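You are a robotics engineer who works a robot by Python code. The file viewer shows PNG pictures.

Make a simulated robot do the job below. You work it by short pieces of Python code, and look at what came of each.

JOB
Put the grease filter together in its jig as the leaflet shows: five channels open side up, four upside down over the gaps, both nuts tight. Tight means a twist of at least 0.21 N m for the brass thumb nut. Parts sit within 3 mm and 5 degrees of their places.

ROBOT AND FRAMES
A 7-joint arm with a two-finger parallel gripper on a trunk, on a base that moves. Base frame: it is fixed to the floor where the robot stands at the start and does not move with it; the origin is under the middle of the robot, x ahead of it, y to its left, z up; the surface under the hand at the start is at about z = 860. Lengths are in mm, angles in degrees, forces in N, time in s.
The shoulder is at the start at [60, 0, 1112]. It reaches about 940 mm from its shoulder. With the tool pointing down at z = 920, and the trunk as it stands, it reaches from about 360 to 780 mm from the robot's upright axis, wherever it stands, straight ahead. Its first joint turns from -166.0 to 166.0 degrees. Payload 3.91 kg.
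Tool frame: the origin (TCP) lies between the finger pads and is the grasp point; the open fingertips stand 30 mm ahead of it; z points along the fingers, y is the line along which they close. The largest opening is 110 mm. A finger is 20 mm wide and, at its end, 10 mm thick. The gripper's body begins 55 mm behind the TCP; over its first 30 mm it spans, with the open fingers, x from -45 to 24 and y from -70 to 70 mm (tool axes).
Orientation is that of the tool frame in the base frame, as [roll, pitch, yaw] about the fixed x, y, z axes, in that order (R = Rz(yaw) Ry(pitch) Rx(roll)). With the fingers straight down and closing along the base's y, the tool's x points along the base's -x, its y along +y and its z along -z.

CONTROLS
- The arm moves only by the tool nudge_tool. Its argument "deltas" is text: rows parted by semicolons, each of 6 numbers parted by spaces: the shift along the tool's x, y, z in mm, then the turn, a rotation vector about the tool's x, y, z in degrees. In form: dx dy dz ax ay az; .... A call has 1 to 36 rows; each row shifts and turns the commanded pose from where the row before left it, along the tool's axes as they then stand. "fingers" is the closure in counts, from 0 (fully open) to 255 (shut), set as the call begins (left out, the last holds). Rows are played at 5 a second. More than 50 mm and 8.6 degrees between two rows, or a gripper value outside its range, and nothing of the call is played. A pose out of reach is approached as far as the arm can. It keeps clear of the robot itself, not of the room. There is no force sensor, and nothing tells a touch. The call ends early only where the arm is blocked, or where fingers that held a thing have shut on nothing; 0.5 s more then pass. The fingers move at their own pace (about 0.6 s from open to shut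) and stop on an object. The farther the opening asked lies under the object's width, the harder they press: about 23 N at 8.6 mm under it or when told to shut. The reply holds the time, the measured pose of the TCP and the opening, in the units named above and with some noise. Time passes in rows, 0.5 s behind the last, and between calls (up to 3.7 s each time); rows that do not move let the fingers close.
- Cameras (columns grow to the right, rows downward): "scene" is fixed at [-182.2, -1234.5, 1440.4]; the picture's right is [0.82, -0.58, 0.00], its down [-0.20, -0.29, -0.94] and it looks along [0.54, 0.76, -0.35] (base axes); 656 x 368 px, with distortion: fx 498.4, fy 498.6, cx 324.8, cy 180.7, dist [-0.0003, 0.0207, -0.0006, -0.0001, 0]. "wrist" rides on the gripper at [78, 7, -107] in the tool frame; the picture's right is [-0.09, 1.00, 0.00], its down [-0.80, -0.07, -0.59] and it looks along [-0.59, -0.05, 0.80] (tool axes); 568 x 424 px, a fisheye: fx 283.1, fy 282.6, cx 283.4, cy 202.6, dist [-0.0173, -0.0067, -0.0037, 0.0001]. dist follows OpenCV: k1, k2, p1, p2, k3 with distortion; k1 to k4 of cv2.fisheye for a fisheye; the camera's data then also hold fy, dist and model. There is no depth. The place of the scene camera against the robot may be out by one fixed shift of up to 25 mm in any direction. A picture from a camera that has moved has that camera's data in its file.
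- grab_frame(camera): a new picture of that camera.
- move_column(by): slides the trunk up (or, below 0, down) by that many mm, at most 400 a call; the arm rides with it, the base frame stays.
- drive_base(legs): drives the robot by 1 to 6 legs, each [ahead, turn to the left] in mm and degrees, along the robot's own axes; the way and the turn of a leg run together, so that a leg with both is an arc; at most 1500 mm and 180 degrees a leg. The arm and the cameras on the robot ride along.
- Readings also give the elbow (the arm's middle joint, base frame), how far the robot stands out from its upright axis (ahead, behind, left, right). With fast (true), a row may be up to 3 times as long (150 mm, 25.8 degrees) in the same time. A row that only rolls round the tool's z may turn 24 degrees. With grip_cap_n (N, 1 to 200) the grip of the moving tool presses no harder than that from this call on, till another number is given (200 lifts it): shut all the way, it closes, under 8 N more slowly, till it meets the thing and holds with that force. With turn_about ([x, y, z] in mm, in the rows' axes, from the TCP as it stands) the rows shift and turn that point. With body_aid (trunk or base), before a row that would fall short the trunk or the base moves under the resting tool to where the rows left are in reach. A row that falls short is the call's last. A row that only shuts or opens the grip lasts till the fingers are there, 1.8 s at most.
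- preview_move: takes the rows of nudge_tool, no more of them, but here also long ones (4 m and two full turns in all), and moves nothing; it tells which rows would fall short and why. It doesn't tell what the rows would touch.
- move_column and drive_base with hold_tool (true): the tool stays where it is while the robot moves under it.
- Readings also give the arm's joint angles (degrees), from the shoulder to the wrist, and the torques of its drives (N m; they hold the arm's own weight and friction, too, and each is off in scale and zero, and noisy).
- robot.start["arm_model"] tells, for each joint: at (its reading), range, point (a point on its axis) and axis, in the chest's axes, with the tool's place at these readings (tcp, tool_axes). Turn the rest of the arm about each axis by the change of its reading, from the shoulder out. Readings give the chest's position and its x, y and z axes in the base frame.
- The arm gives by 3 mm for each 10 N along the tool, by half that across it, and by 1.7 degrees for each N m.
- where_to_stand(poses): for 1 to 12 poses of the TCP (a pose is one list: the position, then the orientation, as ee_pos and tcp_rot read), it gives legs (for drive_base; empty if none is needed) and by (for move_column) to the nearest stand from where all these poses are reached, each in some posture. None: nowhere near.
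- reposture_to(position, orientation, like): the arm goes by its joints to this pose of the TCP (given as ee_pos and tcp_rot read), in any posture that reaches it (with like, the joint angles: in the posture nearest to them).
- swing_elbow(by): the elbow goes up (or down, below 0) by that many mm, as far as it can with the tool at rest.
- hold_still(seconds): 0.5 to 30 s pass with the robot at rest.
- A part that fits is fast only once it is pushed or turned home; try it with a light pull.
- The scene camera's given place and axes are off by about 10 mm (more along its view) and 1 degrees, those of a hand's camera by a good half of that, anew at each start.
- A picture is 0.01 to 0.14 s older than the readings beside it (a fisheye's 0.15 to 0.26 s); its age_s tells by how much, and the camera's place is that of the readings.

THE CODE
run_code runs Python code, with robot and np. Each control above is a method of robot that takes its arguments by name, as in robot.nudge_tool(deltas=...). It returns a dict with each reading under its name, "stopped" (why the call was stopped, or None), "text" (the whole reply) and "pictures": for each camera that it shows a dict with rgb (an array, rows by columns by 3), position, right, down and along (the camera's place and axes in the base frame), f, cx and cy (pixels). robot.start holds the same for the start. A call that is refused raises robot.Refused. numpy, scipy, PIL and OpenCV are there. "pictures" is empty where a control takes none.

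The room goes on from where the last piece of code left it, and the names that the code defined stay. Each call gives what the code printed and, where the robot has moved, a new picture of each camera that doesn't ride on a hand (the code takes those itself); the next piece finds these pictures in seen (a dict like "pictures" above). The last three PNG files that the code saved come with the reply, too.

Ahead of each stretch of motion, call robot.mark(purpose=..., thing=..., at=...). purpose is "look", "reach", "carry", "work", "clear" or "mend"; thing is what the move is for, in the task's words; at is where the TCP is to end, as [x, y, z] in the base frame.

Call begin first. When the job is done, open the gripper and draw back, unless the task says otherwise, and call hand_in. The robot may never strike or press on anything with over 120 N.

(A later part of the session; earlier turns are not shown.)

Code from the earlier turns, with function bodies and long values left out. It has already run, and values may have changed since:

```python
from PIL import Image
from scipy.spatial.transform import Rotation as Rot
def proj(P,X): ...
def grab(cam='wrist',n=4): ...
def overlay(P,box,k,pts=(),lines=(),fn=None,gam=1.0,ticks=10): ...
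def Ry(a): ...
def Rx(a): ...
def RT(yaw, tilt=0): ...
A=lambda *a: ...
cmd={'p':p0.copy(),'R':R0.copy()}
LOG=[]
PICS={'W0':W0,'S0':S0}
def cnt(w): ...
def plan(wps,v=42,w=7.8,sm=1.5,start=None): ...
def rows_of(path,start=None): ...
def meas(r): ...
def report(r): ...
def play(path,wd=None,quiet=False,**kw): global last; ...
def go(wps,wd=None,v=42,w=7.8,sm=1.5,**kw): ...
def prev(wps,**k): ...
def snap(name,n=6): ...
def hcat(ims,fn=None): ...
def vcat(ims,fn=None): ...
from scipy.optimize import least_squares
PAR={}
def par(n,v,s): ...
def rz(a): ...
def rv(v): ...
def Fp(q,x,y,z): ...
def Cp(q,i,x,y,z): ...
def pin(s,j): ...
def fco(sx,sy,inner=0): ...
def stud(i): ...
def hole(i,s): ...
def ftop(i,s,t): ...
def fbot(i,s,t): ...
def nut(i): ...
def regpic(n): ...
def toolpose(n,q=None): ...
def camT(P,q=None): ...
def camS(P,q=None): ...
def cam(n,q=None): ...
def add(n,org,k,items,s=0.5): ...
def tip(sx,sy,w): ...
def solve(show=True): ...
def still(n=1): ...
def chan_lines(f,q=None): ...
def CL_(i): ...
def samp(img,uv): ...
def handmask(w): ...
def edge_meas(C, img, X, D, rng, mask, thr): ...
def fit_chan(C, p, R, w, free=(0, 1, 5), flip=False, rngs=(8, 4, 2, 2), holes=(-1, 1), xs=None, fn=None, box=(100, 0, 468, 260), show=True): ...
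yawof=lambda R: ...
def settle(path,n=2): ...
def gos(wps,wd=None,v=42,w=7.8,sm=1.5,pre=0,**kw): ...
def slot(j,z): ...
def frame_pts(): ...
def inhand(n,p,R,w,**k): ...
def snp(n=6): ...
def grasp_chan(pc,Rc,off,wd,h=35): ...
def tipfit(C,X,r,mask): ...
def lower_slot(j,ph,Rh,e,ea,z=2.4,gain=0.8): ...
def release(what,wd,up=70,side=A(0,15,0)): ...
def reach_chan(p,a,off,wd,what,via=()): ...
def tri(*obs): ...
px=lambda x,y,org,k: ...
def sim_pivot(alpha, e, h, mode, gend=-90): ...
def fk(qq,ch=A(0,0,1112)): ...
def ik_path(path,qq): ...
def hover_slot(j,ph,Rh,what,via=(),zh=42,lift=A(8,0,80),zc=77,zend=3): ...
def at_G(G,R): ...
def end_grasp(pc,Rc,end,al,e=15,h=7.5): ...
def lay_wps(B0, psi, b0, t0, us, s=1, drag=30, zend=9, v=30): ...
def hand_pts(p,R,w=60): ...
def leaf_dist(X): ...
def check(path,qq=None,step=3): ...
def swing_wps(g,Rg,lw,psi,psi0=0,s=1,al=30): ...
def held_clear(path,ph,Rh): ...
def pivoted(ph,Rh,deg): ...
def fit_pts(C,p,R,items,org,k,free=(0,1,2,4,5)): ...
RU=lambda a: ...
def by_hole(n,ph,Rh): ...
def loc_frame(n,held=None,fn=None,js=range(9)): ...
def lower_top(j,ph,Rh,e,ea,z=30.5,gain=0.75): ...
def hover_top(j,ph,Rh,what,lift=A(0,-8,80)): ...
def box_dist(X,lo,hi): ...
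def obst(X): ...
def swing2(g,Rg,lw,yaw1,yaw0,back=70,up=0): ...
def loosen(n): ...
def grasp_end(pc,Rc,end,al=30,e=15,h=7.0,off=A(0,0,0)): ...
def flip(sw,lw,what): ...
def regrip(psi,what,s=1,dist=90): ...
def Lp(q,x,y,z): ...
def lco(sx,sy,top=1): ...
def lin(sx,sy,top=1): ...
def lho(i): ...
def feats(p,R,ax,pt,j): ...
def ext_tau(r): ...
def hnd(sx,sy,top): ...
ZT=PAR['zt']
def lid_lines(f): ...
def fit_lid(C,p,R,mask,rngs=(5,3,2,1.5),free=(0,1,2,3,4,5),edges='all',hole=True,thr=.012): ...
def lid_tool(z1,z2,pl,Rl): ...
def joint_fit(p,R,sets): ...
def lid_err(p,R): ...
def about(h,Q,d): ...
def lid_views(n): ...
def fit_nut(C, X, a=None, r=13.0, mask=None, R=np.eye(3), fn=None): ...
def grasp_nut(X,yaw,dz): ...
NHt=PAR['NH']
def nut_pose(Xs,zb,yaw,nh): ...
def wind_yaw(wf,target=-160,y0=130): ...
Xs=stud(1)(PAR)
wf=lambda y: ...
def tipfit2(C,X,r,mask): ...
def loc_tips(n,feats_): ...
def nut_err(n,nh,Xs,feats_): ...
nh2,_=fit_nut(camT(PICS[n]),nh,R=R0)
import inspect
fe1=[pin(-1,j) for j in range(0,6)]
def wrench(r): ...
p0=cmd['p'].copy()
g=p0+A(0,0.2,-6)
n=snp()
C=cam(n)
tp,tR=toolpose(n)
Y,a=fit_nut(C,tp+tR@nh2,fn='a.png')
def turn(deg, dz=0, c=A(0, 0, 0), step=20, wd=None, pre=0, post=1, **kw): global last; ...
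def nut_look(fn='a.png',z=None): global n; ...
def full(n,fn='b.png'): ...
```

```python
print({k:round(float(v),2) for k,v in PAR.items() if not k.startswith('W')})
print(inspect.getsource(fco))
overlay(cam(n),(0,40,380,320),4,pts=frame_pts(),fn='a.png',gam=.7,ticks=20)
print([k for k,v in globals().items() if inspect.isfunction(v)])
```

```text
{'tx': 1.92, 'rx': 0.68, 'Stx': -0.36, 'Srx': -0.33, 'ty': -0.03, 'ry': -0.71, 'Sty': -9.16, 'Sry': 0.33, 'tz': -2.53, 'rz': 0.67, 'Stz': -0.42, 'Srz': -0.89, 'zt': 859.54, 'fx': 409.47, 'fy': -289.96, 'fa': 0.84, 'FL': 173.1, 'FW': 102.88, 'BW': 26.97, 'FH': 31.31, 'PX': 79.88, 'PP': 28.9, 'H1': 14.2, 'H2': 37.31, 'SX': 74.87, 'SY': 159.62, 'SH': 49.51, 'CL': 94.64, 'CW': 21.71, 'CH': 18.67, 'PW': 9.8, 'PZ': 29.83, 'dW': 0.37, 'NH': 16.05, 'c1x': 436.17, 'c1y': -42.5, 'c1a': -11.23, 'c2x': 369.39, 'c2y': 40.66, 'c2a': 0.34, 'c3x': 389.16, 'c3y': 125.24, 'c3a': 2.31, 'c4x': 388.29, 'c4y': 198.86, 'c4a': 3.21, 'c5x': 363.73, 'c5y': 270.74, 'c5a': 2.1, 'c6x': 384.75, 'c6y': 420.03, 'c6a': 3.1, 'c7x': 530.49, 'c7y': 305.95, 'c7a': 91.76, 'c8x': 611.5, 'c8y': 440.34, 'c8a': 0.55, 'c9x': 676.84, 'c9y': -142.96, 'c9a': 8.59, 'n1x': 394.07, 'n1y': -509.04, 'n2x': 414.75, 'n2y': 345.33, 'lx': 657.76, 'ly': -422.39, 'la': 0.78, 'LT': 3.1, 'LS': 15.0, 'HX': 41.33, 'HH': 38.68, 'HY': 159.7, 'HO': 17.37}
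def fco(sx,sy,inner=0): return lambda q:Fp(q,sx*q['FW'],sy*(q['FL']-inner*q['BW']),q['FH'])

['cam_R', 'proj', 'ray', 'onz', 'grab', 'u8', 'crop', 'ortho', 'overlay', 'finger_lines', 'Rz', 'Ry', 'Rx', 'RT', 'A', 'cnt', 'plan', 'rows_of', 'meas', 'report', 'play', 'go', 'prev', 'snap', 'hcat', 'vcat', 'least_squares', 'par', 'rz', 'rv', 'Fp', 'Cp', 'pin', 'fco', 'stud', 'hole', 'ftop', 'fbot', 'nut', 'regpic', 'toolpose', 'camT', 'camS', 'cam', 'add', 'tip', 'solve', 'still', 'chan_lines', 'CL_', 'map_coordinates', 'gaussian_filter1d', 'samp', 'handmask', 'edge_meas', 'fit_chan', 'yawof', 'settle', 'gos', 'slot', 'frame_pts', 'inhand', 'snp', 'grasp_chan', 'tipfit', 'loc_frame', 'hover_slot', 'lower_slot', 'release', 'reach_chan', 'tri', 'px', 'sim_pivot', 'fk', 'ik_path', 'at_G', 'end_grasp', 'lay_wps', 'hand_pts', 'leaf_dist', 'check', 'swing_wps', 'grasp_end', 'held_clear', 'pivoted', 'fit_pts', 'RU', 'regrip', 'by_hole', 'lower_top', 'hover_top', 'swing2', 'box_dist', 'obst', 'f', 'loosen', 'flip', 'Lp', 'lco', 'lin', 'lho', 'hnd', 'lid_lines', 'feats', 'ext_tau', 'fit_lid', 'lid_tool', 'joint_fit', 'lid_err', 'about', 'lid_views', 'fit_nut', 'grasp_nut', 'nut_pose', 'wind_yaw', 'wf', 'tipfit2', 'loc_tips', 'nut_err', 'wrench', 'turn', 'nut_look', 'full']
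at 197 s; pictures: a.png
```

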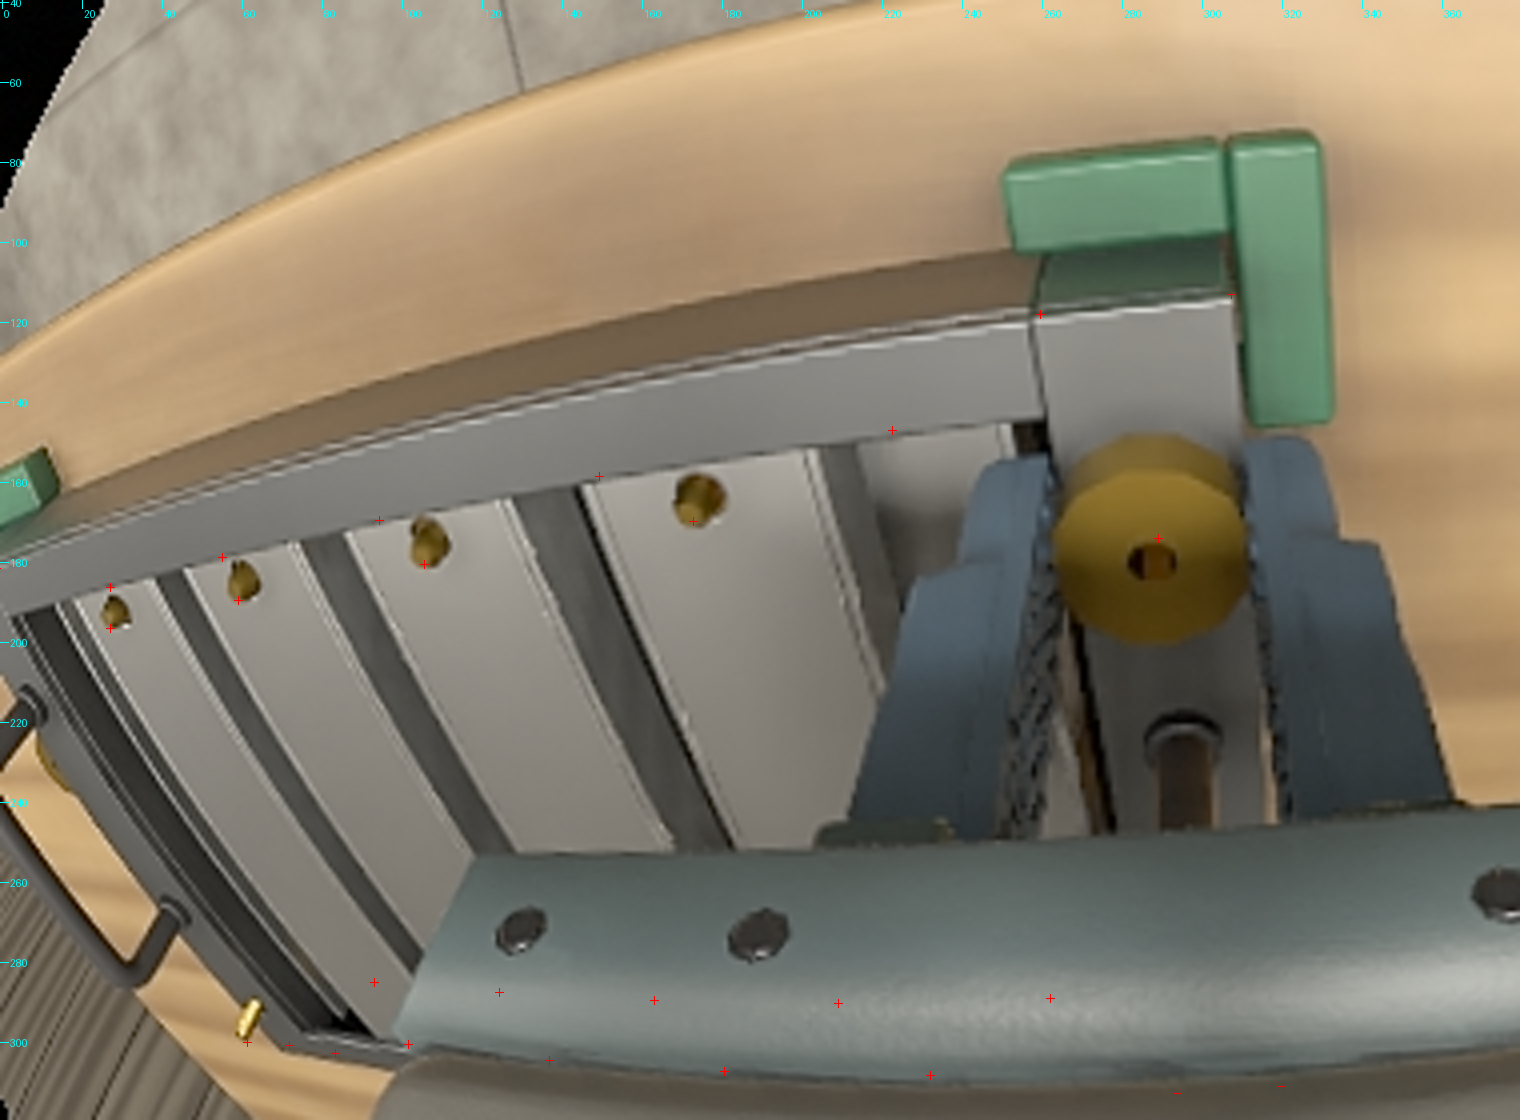

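```python
robot.mark(purpose='work',thing='first thumb nut',at=cmd['p'].tolist())
turn(210,0,A(-1.2,-0.15,0),step=18,post=2)
h=nut_look(); full(n); e=nut_err(n,nh2,Xs,fe1)
```

```text
t 199.7 pos [ 333.4 -131.2  932.5] err [0.8 1.  0.8] roterr [-0.17  0.1  -0.04] w 25.3 stop None
   q [-30.5, 37.3, -64.9, 143.1, 63.5, 37.6, 123.4] tau [-0.19, -10.85, -4.18, -3.12, -0.01, -0.1, 0.1] elbow [285.4, 93.0, 1405.5] chest z 1111.8
   roll left [60.0, -360.0] force [ 0.42  0.44 -3.16]
nut [ 331.23 -131.18  914.02] bore r 3.15 n 24 flat normal 24.5 apothem 13.50
in hand [-1.58 -0.12 18.34]
W85 tips 3 rms 0.32 tool - cmd [ 0.97 -0.09  0.74]
nut bottom - stud tip [  0.54  -0.34 -11.01]
at 200 s; pictures: scene, a.png, b.png
```

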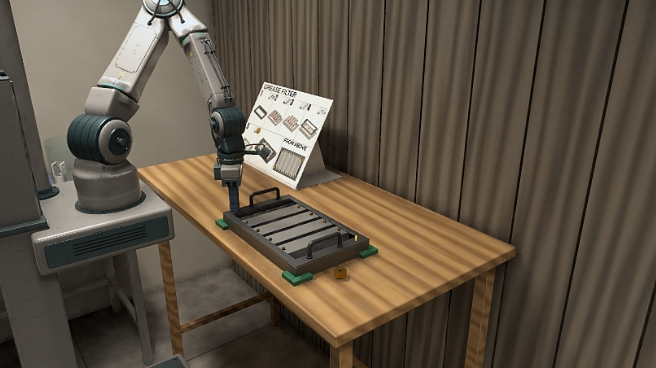

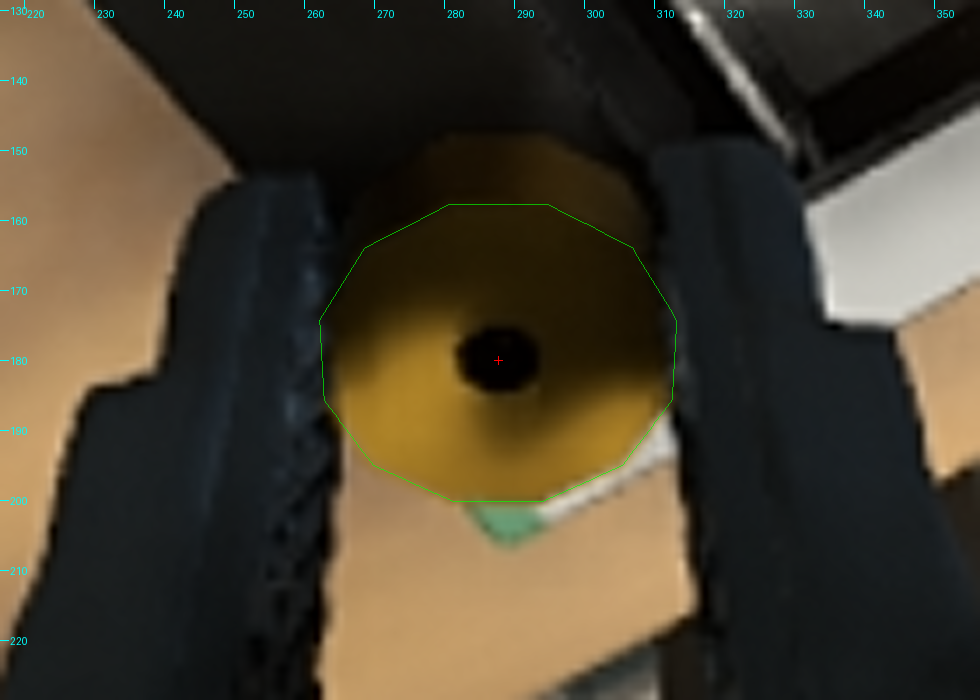

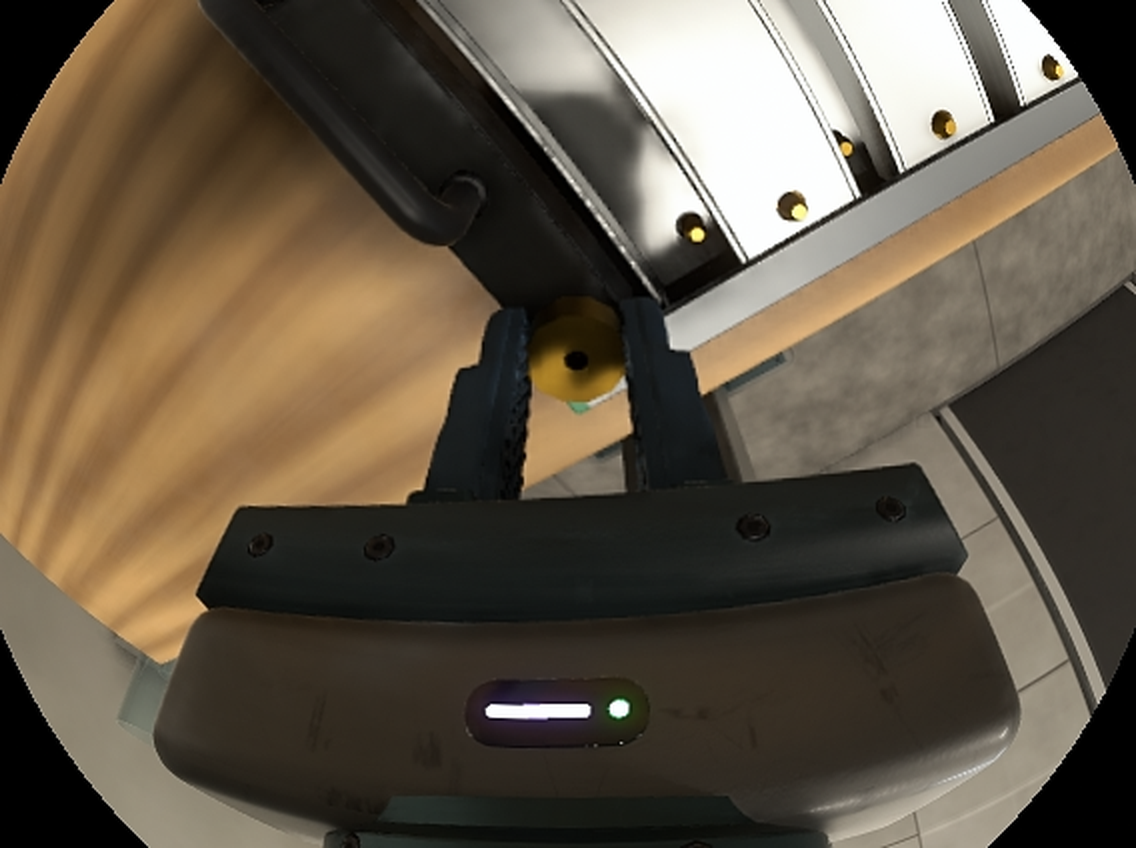

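```python
def ball(C,X,r=9):
    u=np.round(proj(C,X)).astype(int); return u
def shift(n0,n1,X,r=7):
    u=np.round(proj(cam(n0),X)).astype(int); a=PICS[n0]['rgb'][...,1].astype('float32'); b=PICS[n1]['rgb'][...,1].astype('float32')
    gy,gx=np.mgrid[-r:r+1,-r:r+1]; uv=np.stack([gx+u[0],gy+u[1]],-1).astype(float); t=samp(a,uv)
    so=least_squares(lambda v:(samp(b,uv+v[:2])*v[2]+v[3]-t).ravel(),[0.1,0.1,1,0],diff_step=None,loss='soft_l1',f_scale=8); return so.x[:2]
for f in fe1:
    X=f(PAR); print(shift('W83','W85',X), 'per mm down',proj(cam('W83'),X+A(0,0,1))-proj(cam('W83'),X))
robot.mark(purpose='work',thing='first thumb nut',at=cmd['p'].tolist())
turn(-360,0,A(-1.2,-0.15,0),step=24,wd=40,pre=1,post=2)
h=nut_look(); full(n); e=nut_err(n,nh2,Xs,fe1)
```

```text
[0.71 1.42] per mm down [0.3  0.52]
[1.52 2.22] per mm down [0.61 0.54]
[1.69 2.55] per mm down [0.65 0.32]
[ 0.46 -0.03] per mm down [0.91 0.35]
[ 0.17 -0.48] per mm down [0.82 0.22]
[0.03 0.1 ] per mm down [0.94 0.27]
t 203.7 pos [ 332.  -132.2  931.4] err [-0.6  0.  -0.3] roterr [-0.14 -0.04  0.16] w 40.1 stop None
   q [46.8, 20.5, 22.9, 143.3, -24.8, 19.3, -151.7] tau [0.07, -11.65, 0.52, -3.49, 0.05, -0.14, 0.02] elbow [184.7, -110.9, 1452.7] chest z 1111.9
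   roll left [360.0, -60.0] force [-0.02  0.37  0.4 ]
nut [ 330.37 -130.83  913.15] bore r 3.13 n 22 flat normal 26.0 apothem 13.50
in hand [-1.98 -0.33 18.34]
W86 tips 5 rms 0.16 tool - cmd [-0.11  0.19 -0.3 ]
nut bottom - stud tip [ -0.49  -0.06 -12.05]
at 204 s; pictures: scene, a.png, b.png
```

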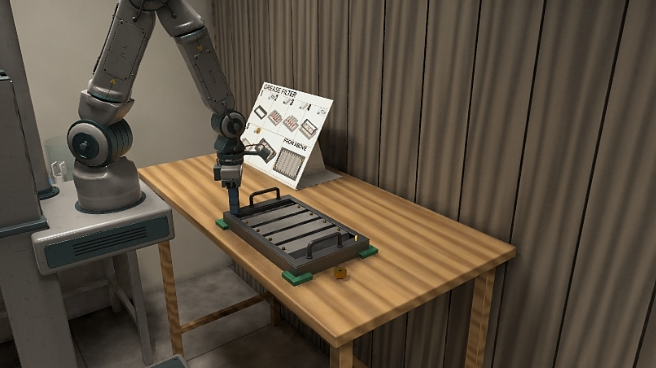

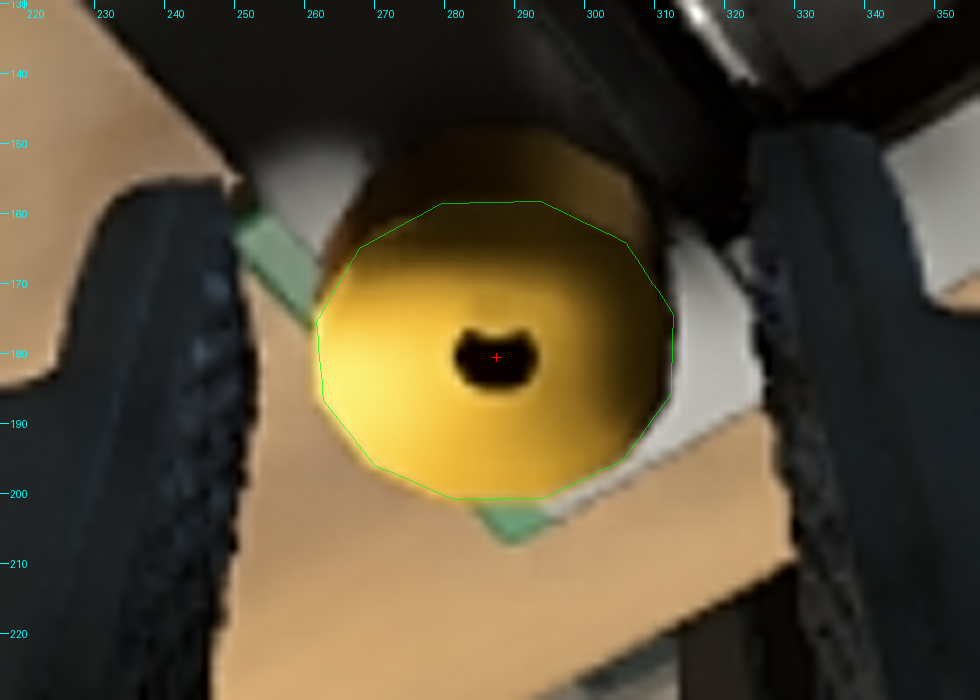

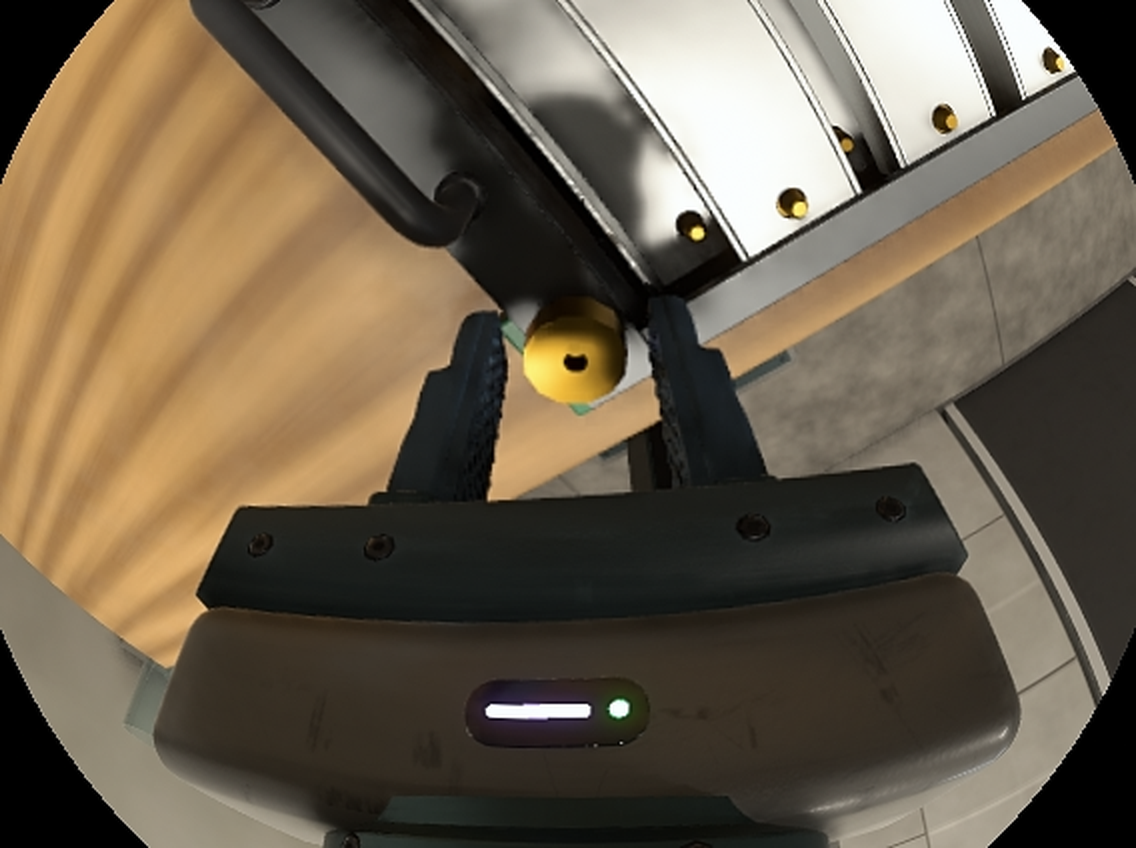

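```python
import io,contextlib
def quiet(f,*a,**k):
    with contextlib.redirect_stdout(io.StringIO()): return f(*a,**k)
def nut_h(n,Xs,z=18.3):
    C=cam(n); tp,tR=toolpose(n); Y,a=quiet(fit_nut,C,tp+tR@A(-1.2,0,z)); d=Y-C['position']
    s=((Xs[:2]-C['position'][:2])@d[:2])/(d[:2]@d[:2]); Z=C['position']+s*d
    print(n,'nut bottom above table %.2f'%(Z[2]-NHt-ZT),'off axis',Z[:2]-Xs[:2],'in hand',tR.T@(Z-tp),'flat',a); return Z
for k in ('W82','W83','W85','W86'): nut_h(k,Xs)
hcat([overlay(cam(k),(255,140,320,210),7,gam=.7) for k in ('W82','W83','W86')]).save('a.png')
```

```text
W82 nut bottom above table 44.74 off axis [-0.26 -0.37] in hand [-1.11 -0.15 18.58] flat 0.0
W83 nut bottom above table 40.81 off axis [-0.14 -0.2 ] in hand [-0.99 -0.11 17.44] flat 24.0
W85 nut bottom above table 38.49 off axis [-0.01 -0.02] in hand [-1.59 -0.11 18.35] flat 24.5
W86 nut bottom above table 39.69 off axis [-0.12 -0.17] in hand [-0.55 -0.2  16.11] flat 25.5
at 204 s; pictures: a.png
```

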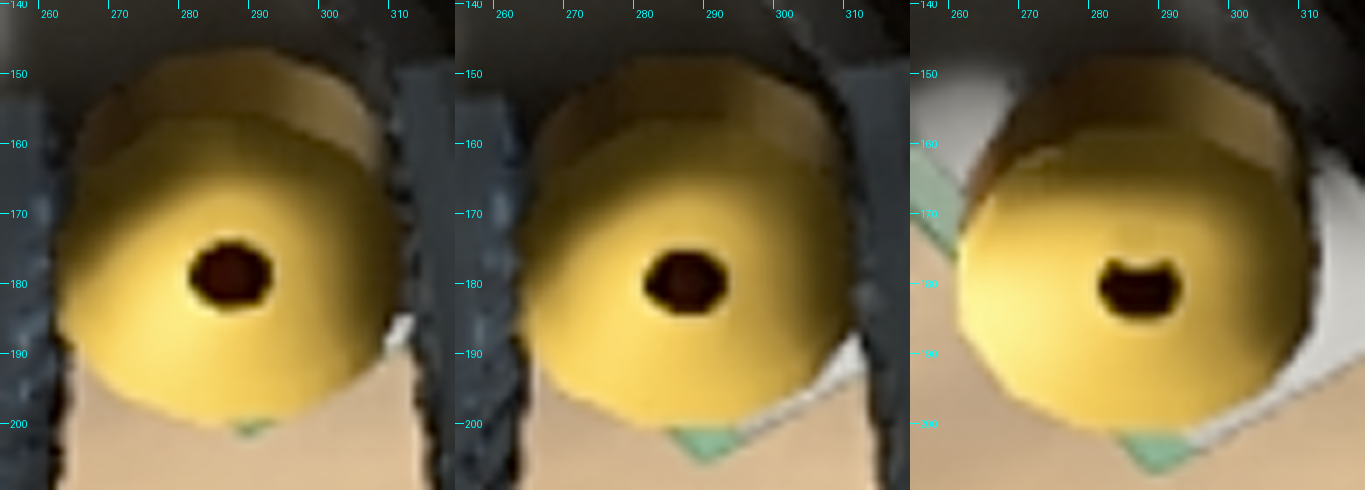

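```python
cN=A(-1.0,-0.15,0)
robot.mark(purpose='work',thing='first thumb nut',at=(cmd['p']-A(0,0,1)).tolist())
turn(360,1.0,cN,step=20,wd=0,pre=2,post=2)
h=nut_look(); e=nut_err(n,nh2,Xs,fe1); nut_h(n,Xs); full(n)
```

```text
t 208.5 pos [ 332.2 -132.2  929.9] err [-0.4  0.  -0.8] roterr [ 0.   -0.   -0.34] w 25.4 stop None
   q [-30.4, 38.2, -65.1, 143.2, 64.9, 38.2, 122.3] tau [0.02, -12.19, -3.44, -3.66, 0.18, 0.31, -0.01] elbow [292.2, 95.1, 1399.6] chest z 1111.8
   roll left [60.0, -360.0] force [-0.9  -1.3  -4.35]
nut [ 330.34 -130.55  911.72] bore r 3.24 n 24 flat normal 9.0 apothem 13.50
in hand [-2.26 -0.24 18.34]
W87 tips 4 rms 0.18 tool - cmd [ 0.04  0.17 -0.61]
nut bottom - stud tip [ -0.36   0.01 -13.36]
W87 nut bottom above table 38.65 off axis [-0.12 -0.17] in hand [-0.66 -0.11 15.85] flat 9.0
at 209 s; pictures: scene, a.png, b.png
```

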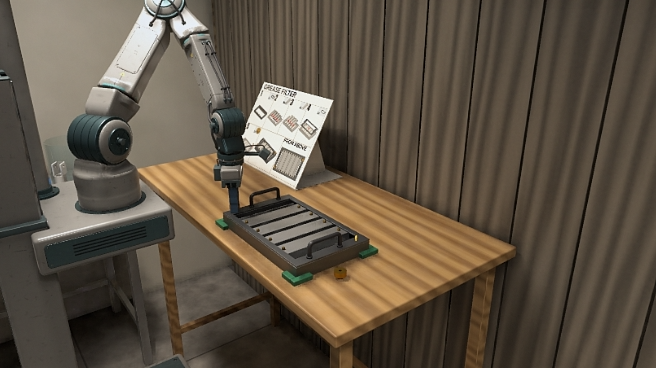

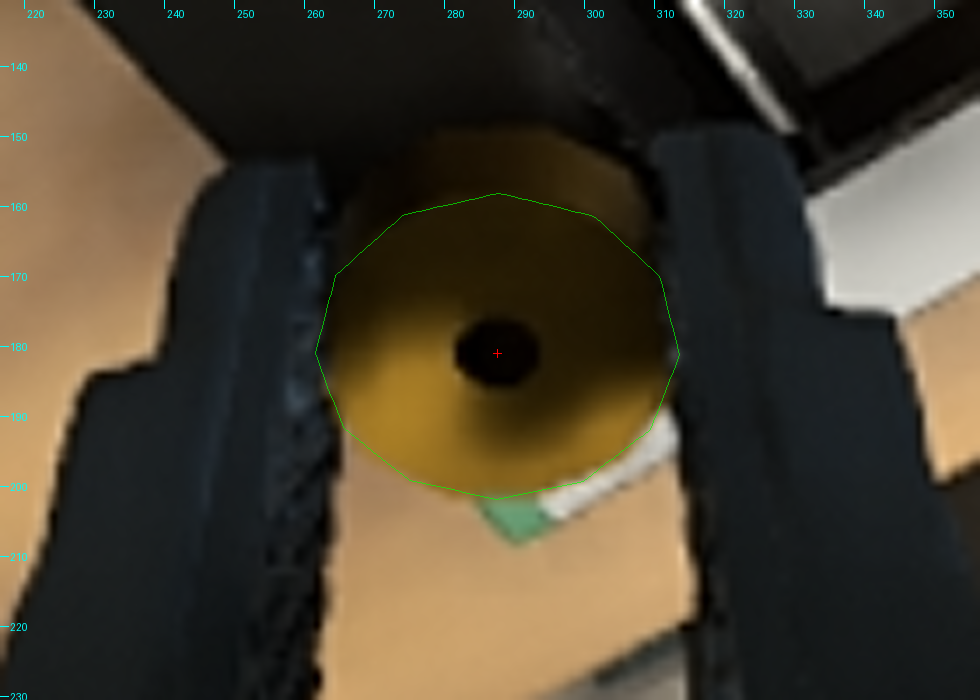

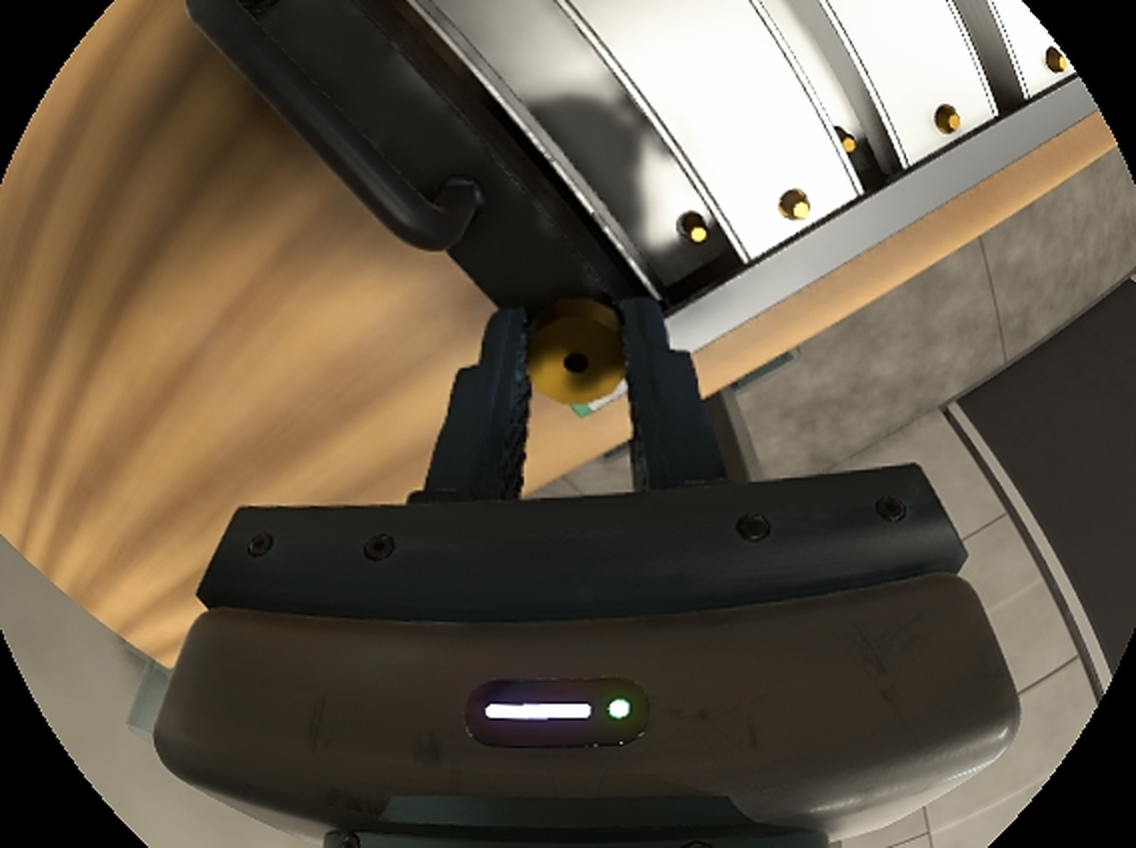

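```python
def meas_nut(Xs,fe):
    global n
    n=snp()
    try: quiet(loc_tips,n,fe)
    except Exception as ex: print('no tips')
    return nut_h(n,Xs,16)
cN=A(-0.8,-0.15,0)
robot.mark(purpose='work',thing='first thumb nut',at=(cmd['p']-A(0,0,.7)).tolist())
turn(-360,0,cN,step=24,wd=40,pre=1,post=1); meas_nut(Xs,fe1); n0=n
turn(360,0.7,cN,step=20,wd=0,pre=2,post=1); meas_nut(Xs,fe1)
hcat([overlay(cam(k),(255,140,320,210),7,gam=.7) for k in ('W86',n0,n)]).save('a.png')
```

```text
t 212.4 pos [ 331.8 -133.5  928.8] err [-0.8 -1.3 -1.9] roterr [-0.31  0.06  0.36] w 40.2 stop None
   q [46.8, 20.9, 23.1, 143.2, -26.8, 19.2, -149.8] tau [0.34, -12.62, 0.73, -3.17, 0.12, -0.13, 0.04] elbow [188.9, -113.3, 1453.5] chest z 1111.8
   roll left [360.0, -60.0] force [ 0.23 -0.26 -2.13]
W88 nut bottom above table 41.97 off axis [-0.94 -1.33] in hand [ 0.71 -0.68 12.32] flat 28.5
t 217.3 pos [ 333.9 -132.9  929.6] err [ 1.3 -0.7 -0.4] roterr [-0.    0.   -0.54] w 25.4 stop None
   q [-30.3, 38.6, -64.7, 143.2, 65.6, 38.2, 122.1] tau [-0.55, -13.36, -4.6, -3.56, 0.11, -0.18, -0.09] elbow [291.5, 97.7, 1398.6] chest z 1112.3
   roll left [60.0, -360.0] force [-0.44  0.33 -8.33]
W89 nut bottom above table 38.05 off axis [-0.11 -0.15] in hand [-0.96 -0.11 15.15] flat 23.5
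at 217 s; pictures: scene, a.png
```

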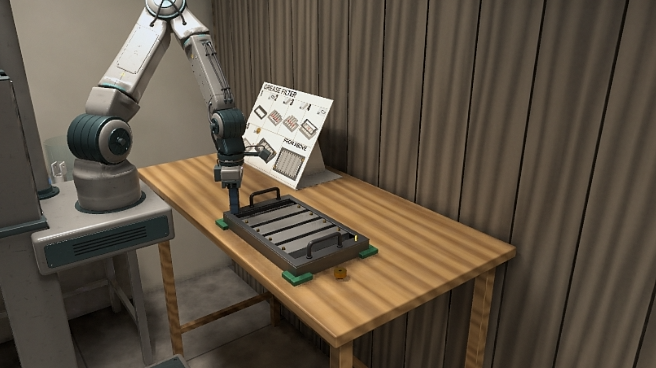

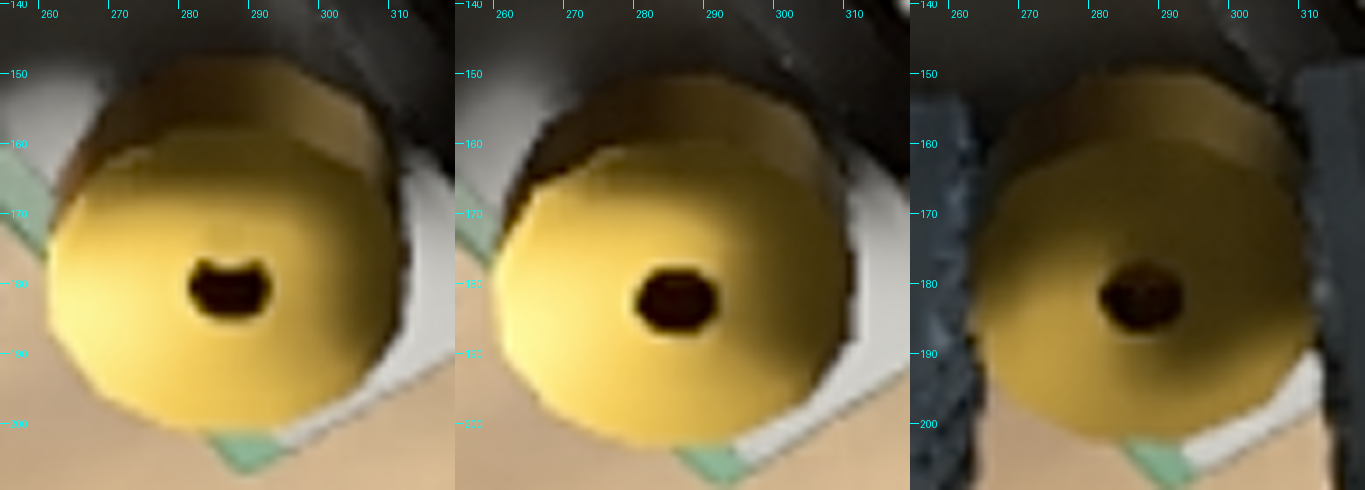

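```python
meas_nut(Xs,fe1)
r=robot.grab_frame(camera='wrist'); print([k for k in r]); print(r['text'])
n=snp(16)
hcat([overlay(cam(k),(270,165,305,195),14,gam=.45) for k in ('W85','W87',n)]).save('a.png')
S=grab('scene',8); overlay(camS(S),(205,180,265,235),16,pts=[stud(1)(PAR)],fn='b.png',gam=.7)
```

```text
W90 nut bottom above table 38.06 off axis [-0.1  -0.14] in hand [-0.97 -0.12 15.16] flat 23.5
['stopped', 'text', 'taken', 'pictures']
taken
at 217 s; pictures: a.png, b.png
```

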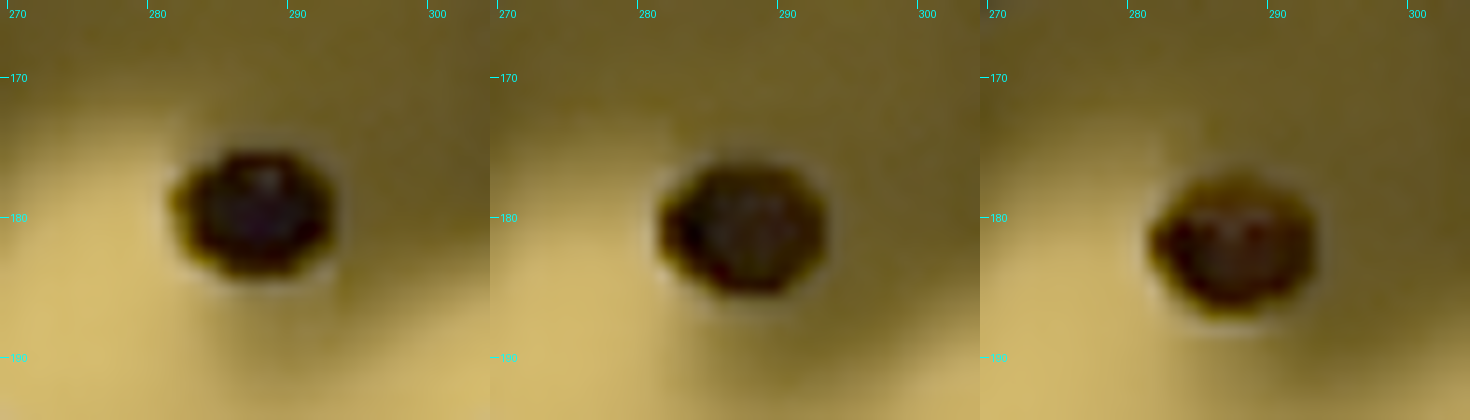

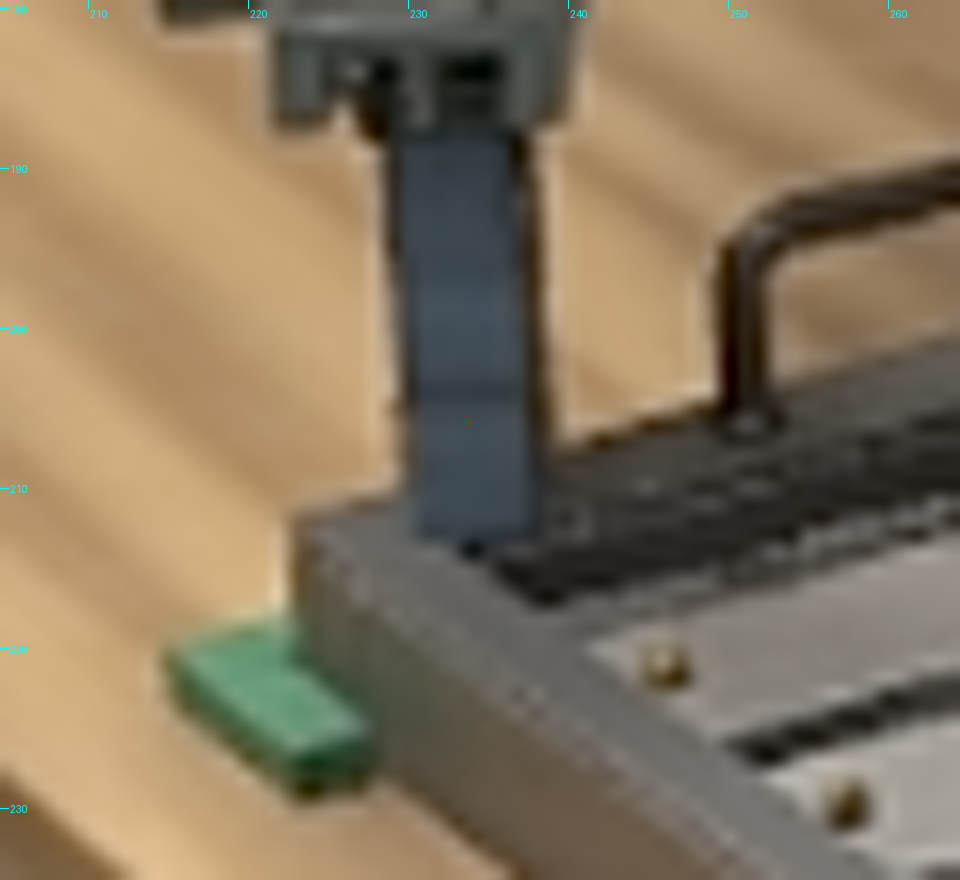

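```python
def loc2(n,feats_):
    # like loc_tips, but first searches over a roll about the tool's z (pictures taken while it settles)
    keys=[n+'_'+k for k in ('tx','ty','tz','rx','ry','rz')]; mask=handmask(PICS[n]['w']); best=None
    for a in np.arange(-3,3.01,.5):
      for dz in (-1.5,0,1.5):
        PAR.update(zip(keys,[0,0,dz,0,0,a])); C=cam(n); got=[(f,tipfit2(C,f(PAR),2.25,mask)) for f in feats_]; got=[g for g in got if g[1] is not None]
        if got:
            sc=len(got)-.1*np.mean([np.linalg.norm(proj(C,f(PAR))-u) for f,u in got])
            if best is None or sc>best[0]: best=(sc,got,a)
    got=best[1]; X=np.array([f(PAR) for f,u in got]); uv=np.array([u for f,u in got])
    def res(v):
        q=dict(PAR); q.update(zip(keys,v)); return np.r_[((proj(cam(n,q),X)-uv)/.2).ravel(),v/A(1.2,1.2,1.5,.1,.1,1)]
    so=least_squares(res,np.zeros(6),loss='soft_l1'); PAR.update(zip(keys,so.x)); tp,tR=toolpose(n)
    print(n,'tips',len(got),'rms %.2f'%(.2*np.sqrt((so.fun[:-6]**2).mean())),'tool - cmd',tp-PICS[n]['cp'],'rot',so.x[3:])
for k in ('W82','W83','W85','W86','W87','W88','W89','W90'): loc2(k,fe1); nut_h(k,Xs,16)
```

```text
W82 tips 5 rms 0.13 tool - cmd [ 0.3  -0.07 -0.28] rot [ 0.   -0.02 -0.02]
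W82 nut bottom above table 44.75 off axis [-0.26 -0.36] in hand [-1.11 -0.14 18.57] flat 0.0
W83 tips 5 rms 0.13 tool - cmd [0.41 0.01 0.83] rot [ 0.01 -0.05 -0.09]
W83 nut bottom above table 40.84 off axis [-0.09 -0.13] in hand [-1.09 -0.12 17.59] flat 24.0
W85 tips 5 rms 0.13 tool - cmd [0.41 0.02 1.12] rot [-0.01 -0.03  0.78]
W85 nut bottom above table 39.67 off axis [-0.15 -0.21] in hand [-1.07 -0.07 17.55] flat 25.0
W86 tips 5 rms 0.15 tool - cmd [ 0.02  0.16 -0.28] rot [ 0.   -0.05 -0.19]
W86 nut bottom above table 39.52 off axis [-0.08 -0.12] in hand [-0.68 -0.21 16.31] flat 23.0
W87 tips 4 rms 0.18 tool - cmd [-0.03  0.19 -0.54] rot [ 0.01 -0.04  0.09]
W87 nut bottom above table 38.79 off axis [-0.13 -0.19] in hand [-0.61 -0.1  15.77] flat 10.0
W88 tips 4 rms 0.13 tool - cmd [ 0.11 -0.94 -0.77] rot [ 0.   -0.05 -3.39]
W88 nut bottom above table 38.81 off axis [-0.22 -0.27] in hand [-1.39 -0.89 15.52] flat 25.0
W89 tips 4 rms 0.16 tool - cmd [ 0.21 -0.01 -1.43] rot [ 0.02 -0.03 -0.01]
W89 nut bottom above table 37.87 off axis [-0.16 -0.22] in hand [-0.93 -0.11 15.1 ] flat 23.5
W90 tips 4 rms 0.16 tool - cmd [ 0.23 -0.01 -1.39] rot [ 0.02 -0.03 -0.02]
W90 nut bottom above table 37.90 off axis [-0.15 -0.21] in hand [-0.94 -0.12 15.11] flat 19.0
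at 217 s; pictures: none, as the robot has not moved
```

```python
def meas_nut(Xs,fe):
    global n
    n=snp()
    try: loc2(n,fe)
    except Exception as ex: print('no tips')
    return nut_h(n,Xs,16.5)
robot.mark(purpose='work',thing='first thumb nut',at=(cmd['p']-A(0,0,.5)).tolist())
turn(-360,-0.5,cN,step=24,wd=40,pre=1,post=0)
turn(360,1.0,cN,step=20,wd=0,pre=2,post=1); meas_nut(Xs,fe1)
hcat([overlay(cam(k),(255,140,320,210),7,gam=.6) for k in ('W90',n)]).save('a.png')
```

```text
t 221.2 pos [ 333.2 -131.4  930.8] err [0.6 0.8 0.3] roterr [-0.19 -0.12  0.36] w 40.4 stop None
   q [45.7, 20.8, 21.8, 143.2, -24.8, 18.8, -151.8] tau [-0.02, -11.53, 0.66, -3.55, 0.09, -0.01, 0.09] elbow [186.4, -108.5, 1454.8] chest z 1111.0
   roll left [360.0, -60.0] force [ 0.36 -0.08 -0.06]
t 225.9 pos [ 332.6 -132.6  929.1] err [-0.  -0.4 -0.4] roterr [ 0.   -0.   -0.04] w 25.3 stop None
   q [-29.9, 38.2, -64.4, 143.1, 65.3, 37.9, 121.8] tau [0.62, -11.22, -4.68, -2.6, 0.06, -0.58, 0.05] elbow [293.1, 93.6, 1400.6] chest z 1110.6
   roll left [60.0, -360.0] force [ 0.25  2.43 -1.69]
W92 tips 1 rms 0.01 tool - cmd [-0.3   1.73 -0.84] rot [ 0.01 -0.    0.15]
W92 nut bottom above table 39.01 off axis [0.53 0.75] in hand [ 0.5  -0.06 14.05] flat 11.0
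at 226 s; pictures: scene, a.png
```

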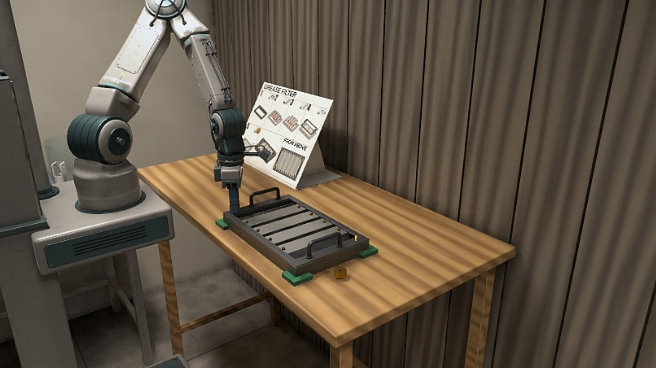

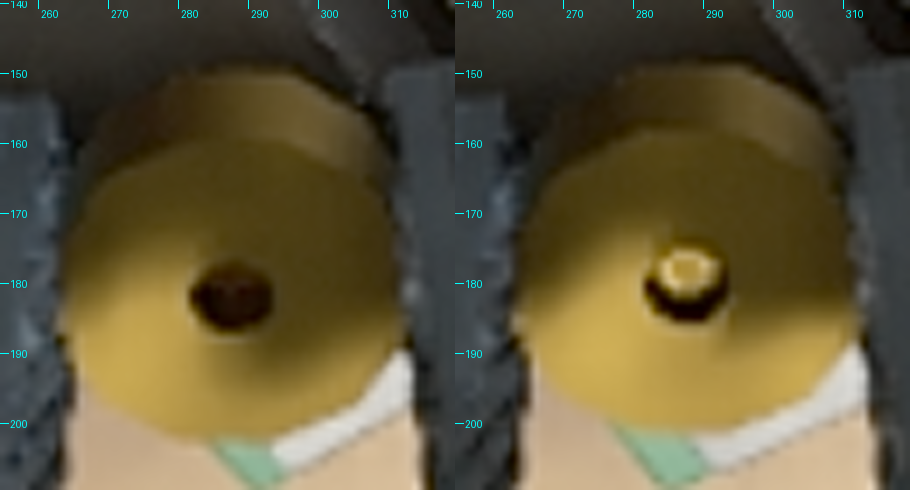

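```python
meas_nut(Xs,fe1)
vcat([overlay(cam(k),(90,0,568,230),2.5 if False else 2,pts=[f(PAR) for f in fe1],ticks=0) for k in ('W90','W92',n)]).save('a.png')
overlay(cam(n),(255,140,320,210),10,gam=.6,fn='b.png')
```

```text
W93 tips 1 rms 0.01 tool - cmd [-0.35  1.77 -0.79] rot [ 0.01 -0.    0.08]
W93 nut bottom above table 39.06 off axis [0.5  0.71] in hand [ 0.57 -0.02 14.05] flat 14.0
at 226 s; pictures: a.png, b.png
```

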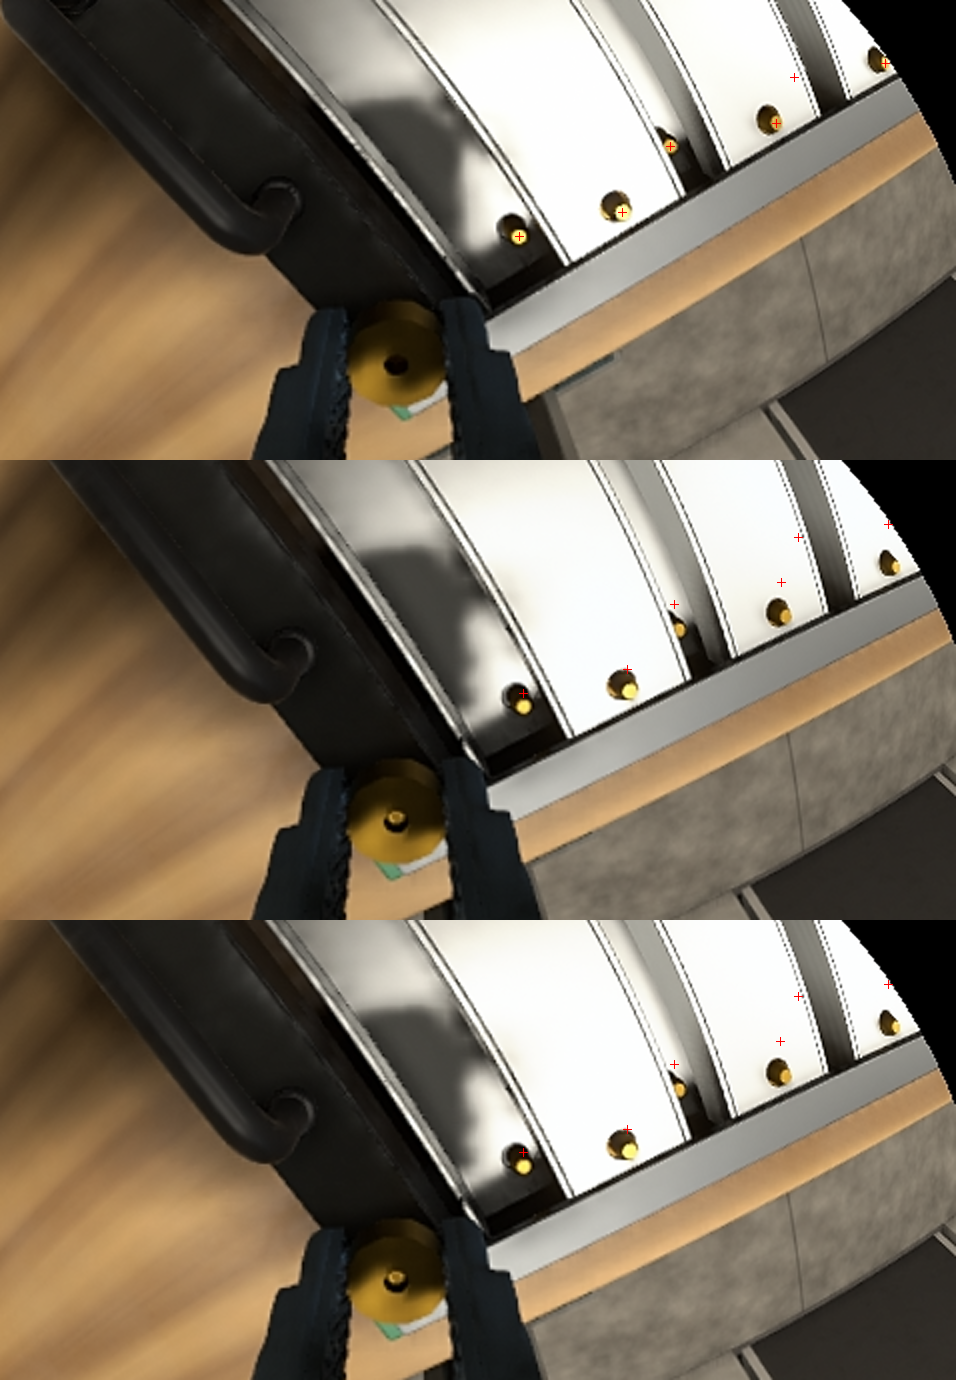

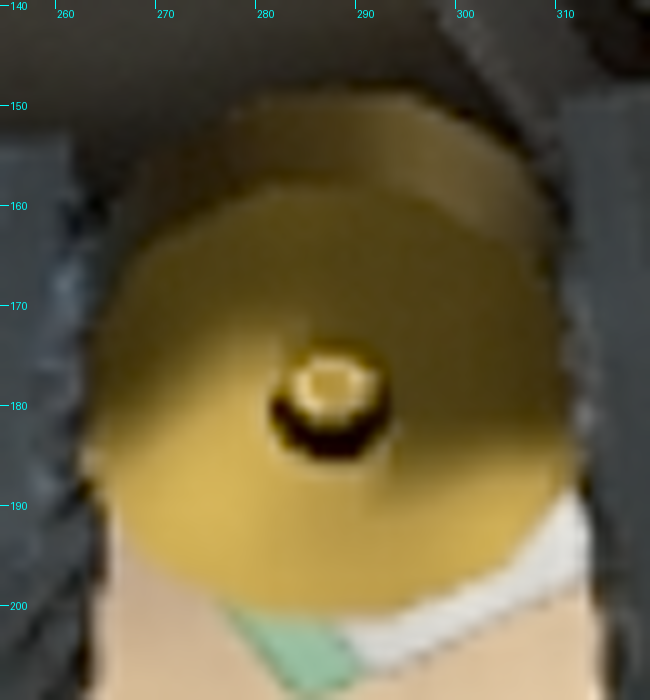

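```python
def loc2(n,feats_,rng=8):
    keys=[n+'_'+k for k in ('tx','ty','tz','rx','ry','rz')]; mask=handmask(PICS[n]['w']); best=None
    for a in np.arange(-rng,rng+.01,.5):
      for dz in (-1.5,0,1.5):
        PAR.update(zip(keys,[0,0,dz,0,0,a])); C=cam(n); got=[(f,tipfit2(C,f(PAR),2.25,mask)) for f in feats_]; got=[g for g in got if g[1] is not None]
        if got:
            sc=len(got)-.1*np.mean([np.linalg.norm(proj(C,f(PAR))-u) for f,u in got])
            if best is None or sc>best[0]: best=(sc,got,a)
    got=best[1]; X=np.array([f(PAR) for f,u in got]); uv=np.array([u for f,u in got])
    def res(v):
        q=dict(PAR); q.update(zip(keys,v)); return np.r_[((proj(cam(n,q),X)-uv)/.2).ravel(),v/A(1.2,1.2,1.5,.1,.1,4)]
    so=least_squares(res,A(0,0,0,0,0,best[2]),loss='soft_l1'); PAR.update(zip(keys,so.x)); tp,tR=toolpose(n)
    print(n,'tips',len(got),'rms %.2f'%(.2*np.sqrt((so.fun[:-6]**2).mean())),'tool - cmd',tp-PICS[n]['cp'],'rot',so.x[3:])
for k in ('W92','W93'): loc2(k,fe1); nut_h(k,Xs,16)
C=cam(n); print(proj(C,Xs),[ (z,proj(C,A(Xs[0],Xs[1],ZT+z+NHt))) for z in (35,36,37)])
```

```text
W92 tips 5 rms 0.15 tool - cmd [ 0.43  0.11 -0.59] rot [ 0.02 -0.04  4.5 ]
W92 nut bottom above table 36.73 off axis [-0.05 -0.09] in hand [-1.03 -0.17 16.58] flat 18.5
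W93 tips 5 rms 0.15 tool - cmd [ 0.4   0.12 -0.57] rot [ 0.02 -0.05  4.53]
W93 nut bottom above table 36.81 off axis [-0.06 -0.09] in hand [-0.99 -0.16 16.53] flat 18.5
[287.29 177.53] [(35, array([287.3 , 179.05])), (36, array([287.3 , 180.06])), (37, array([287.3 , 181.08]))]
at 226 s; pictures: none, as the robot has not moved
```

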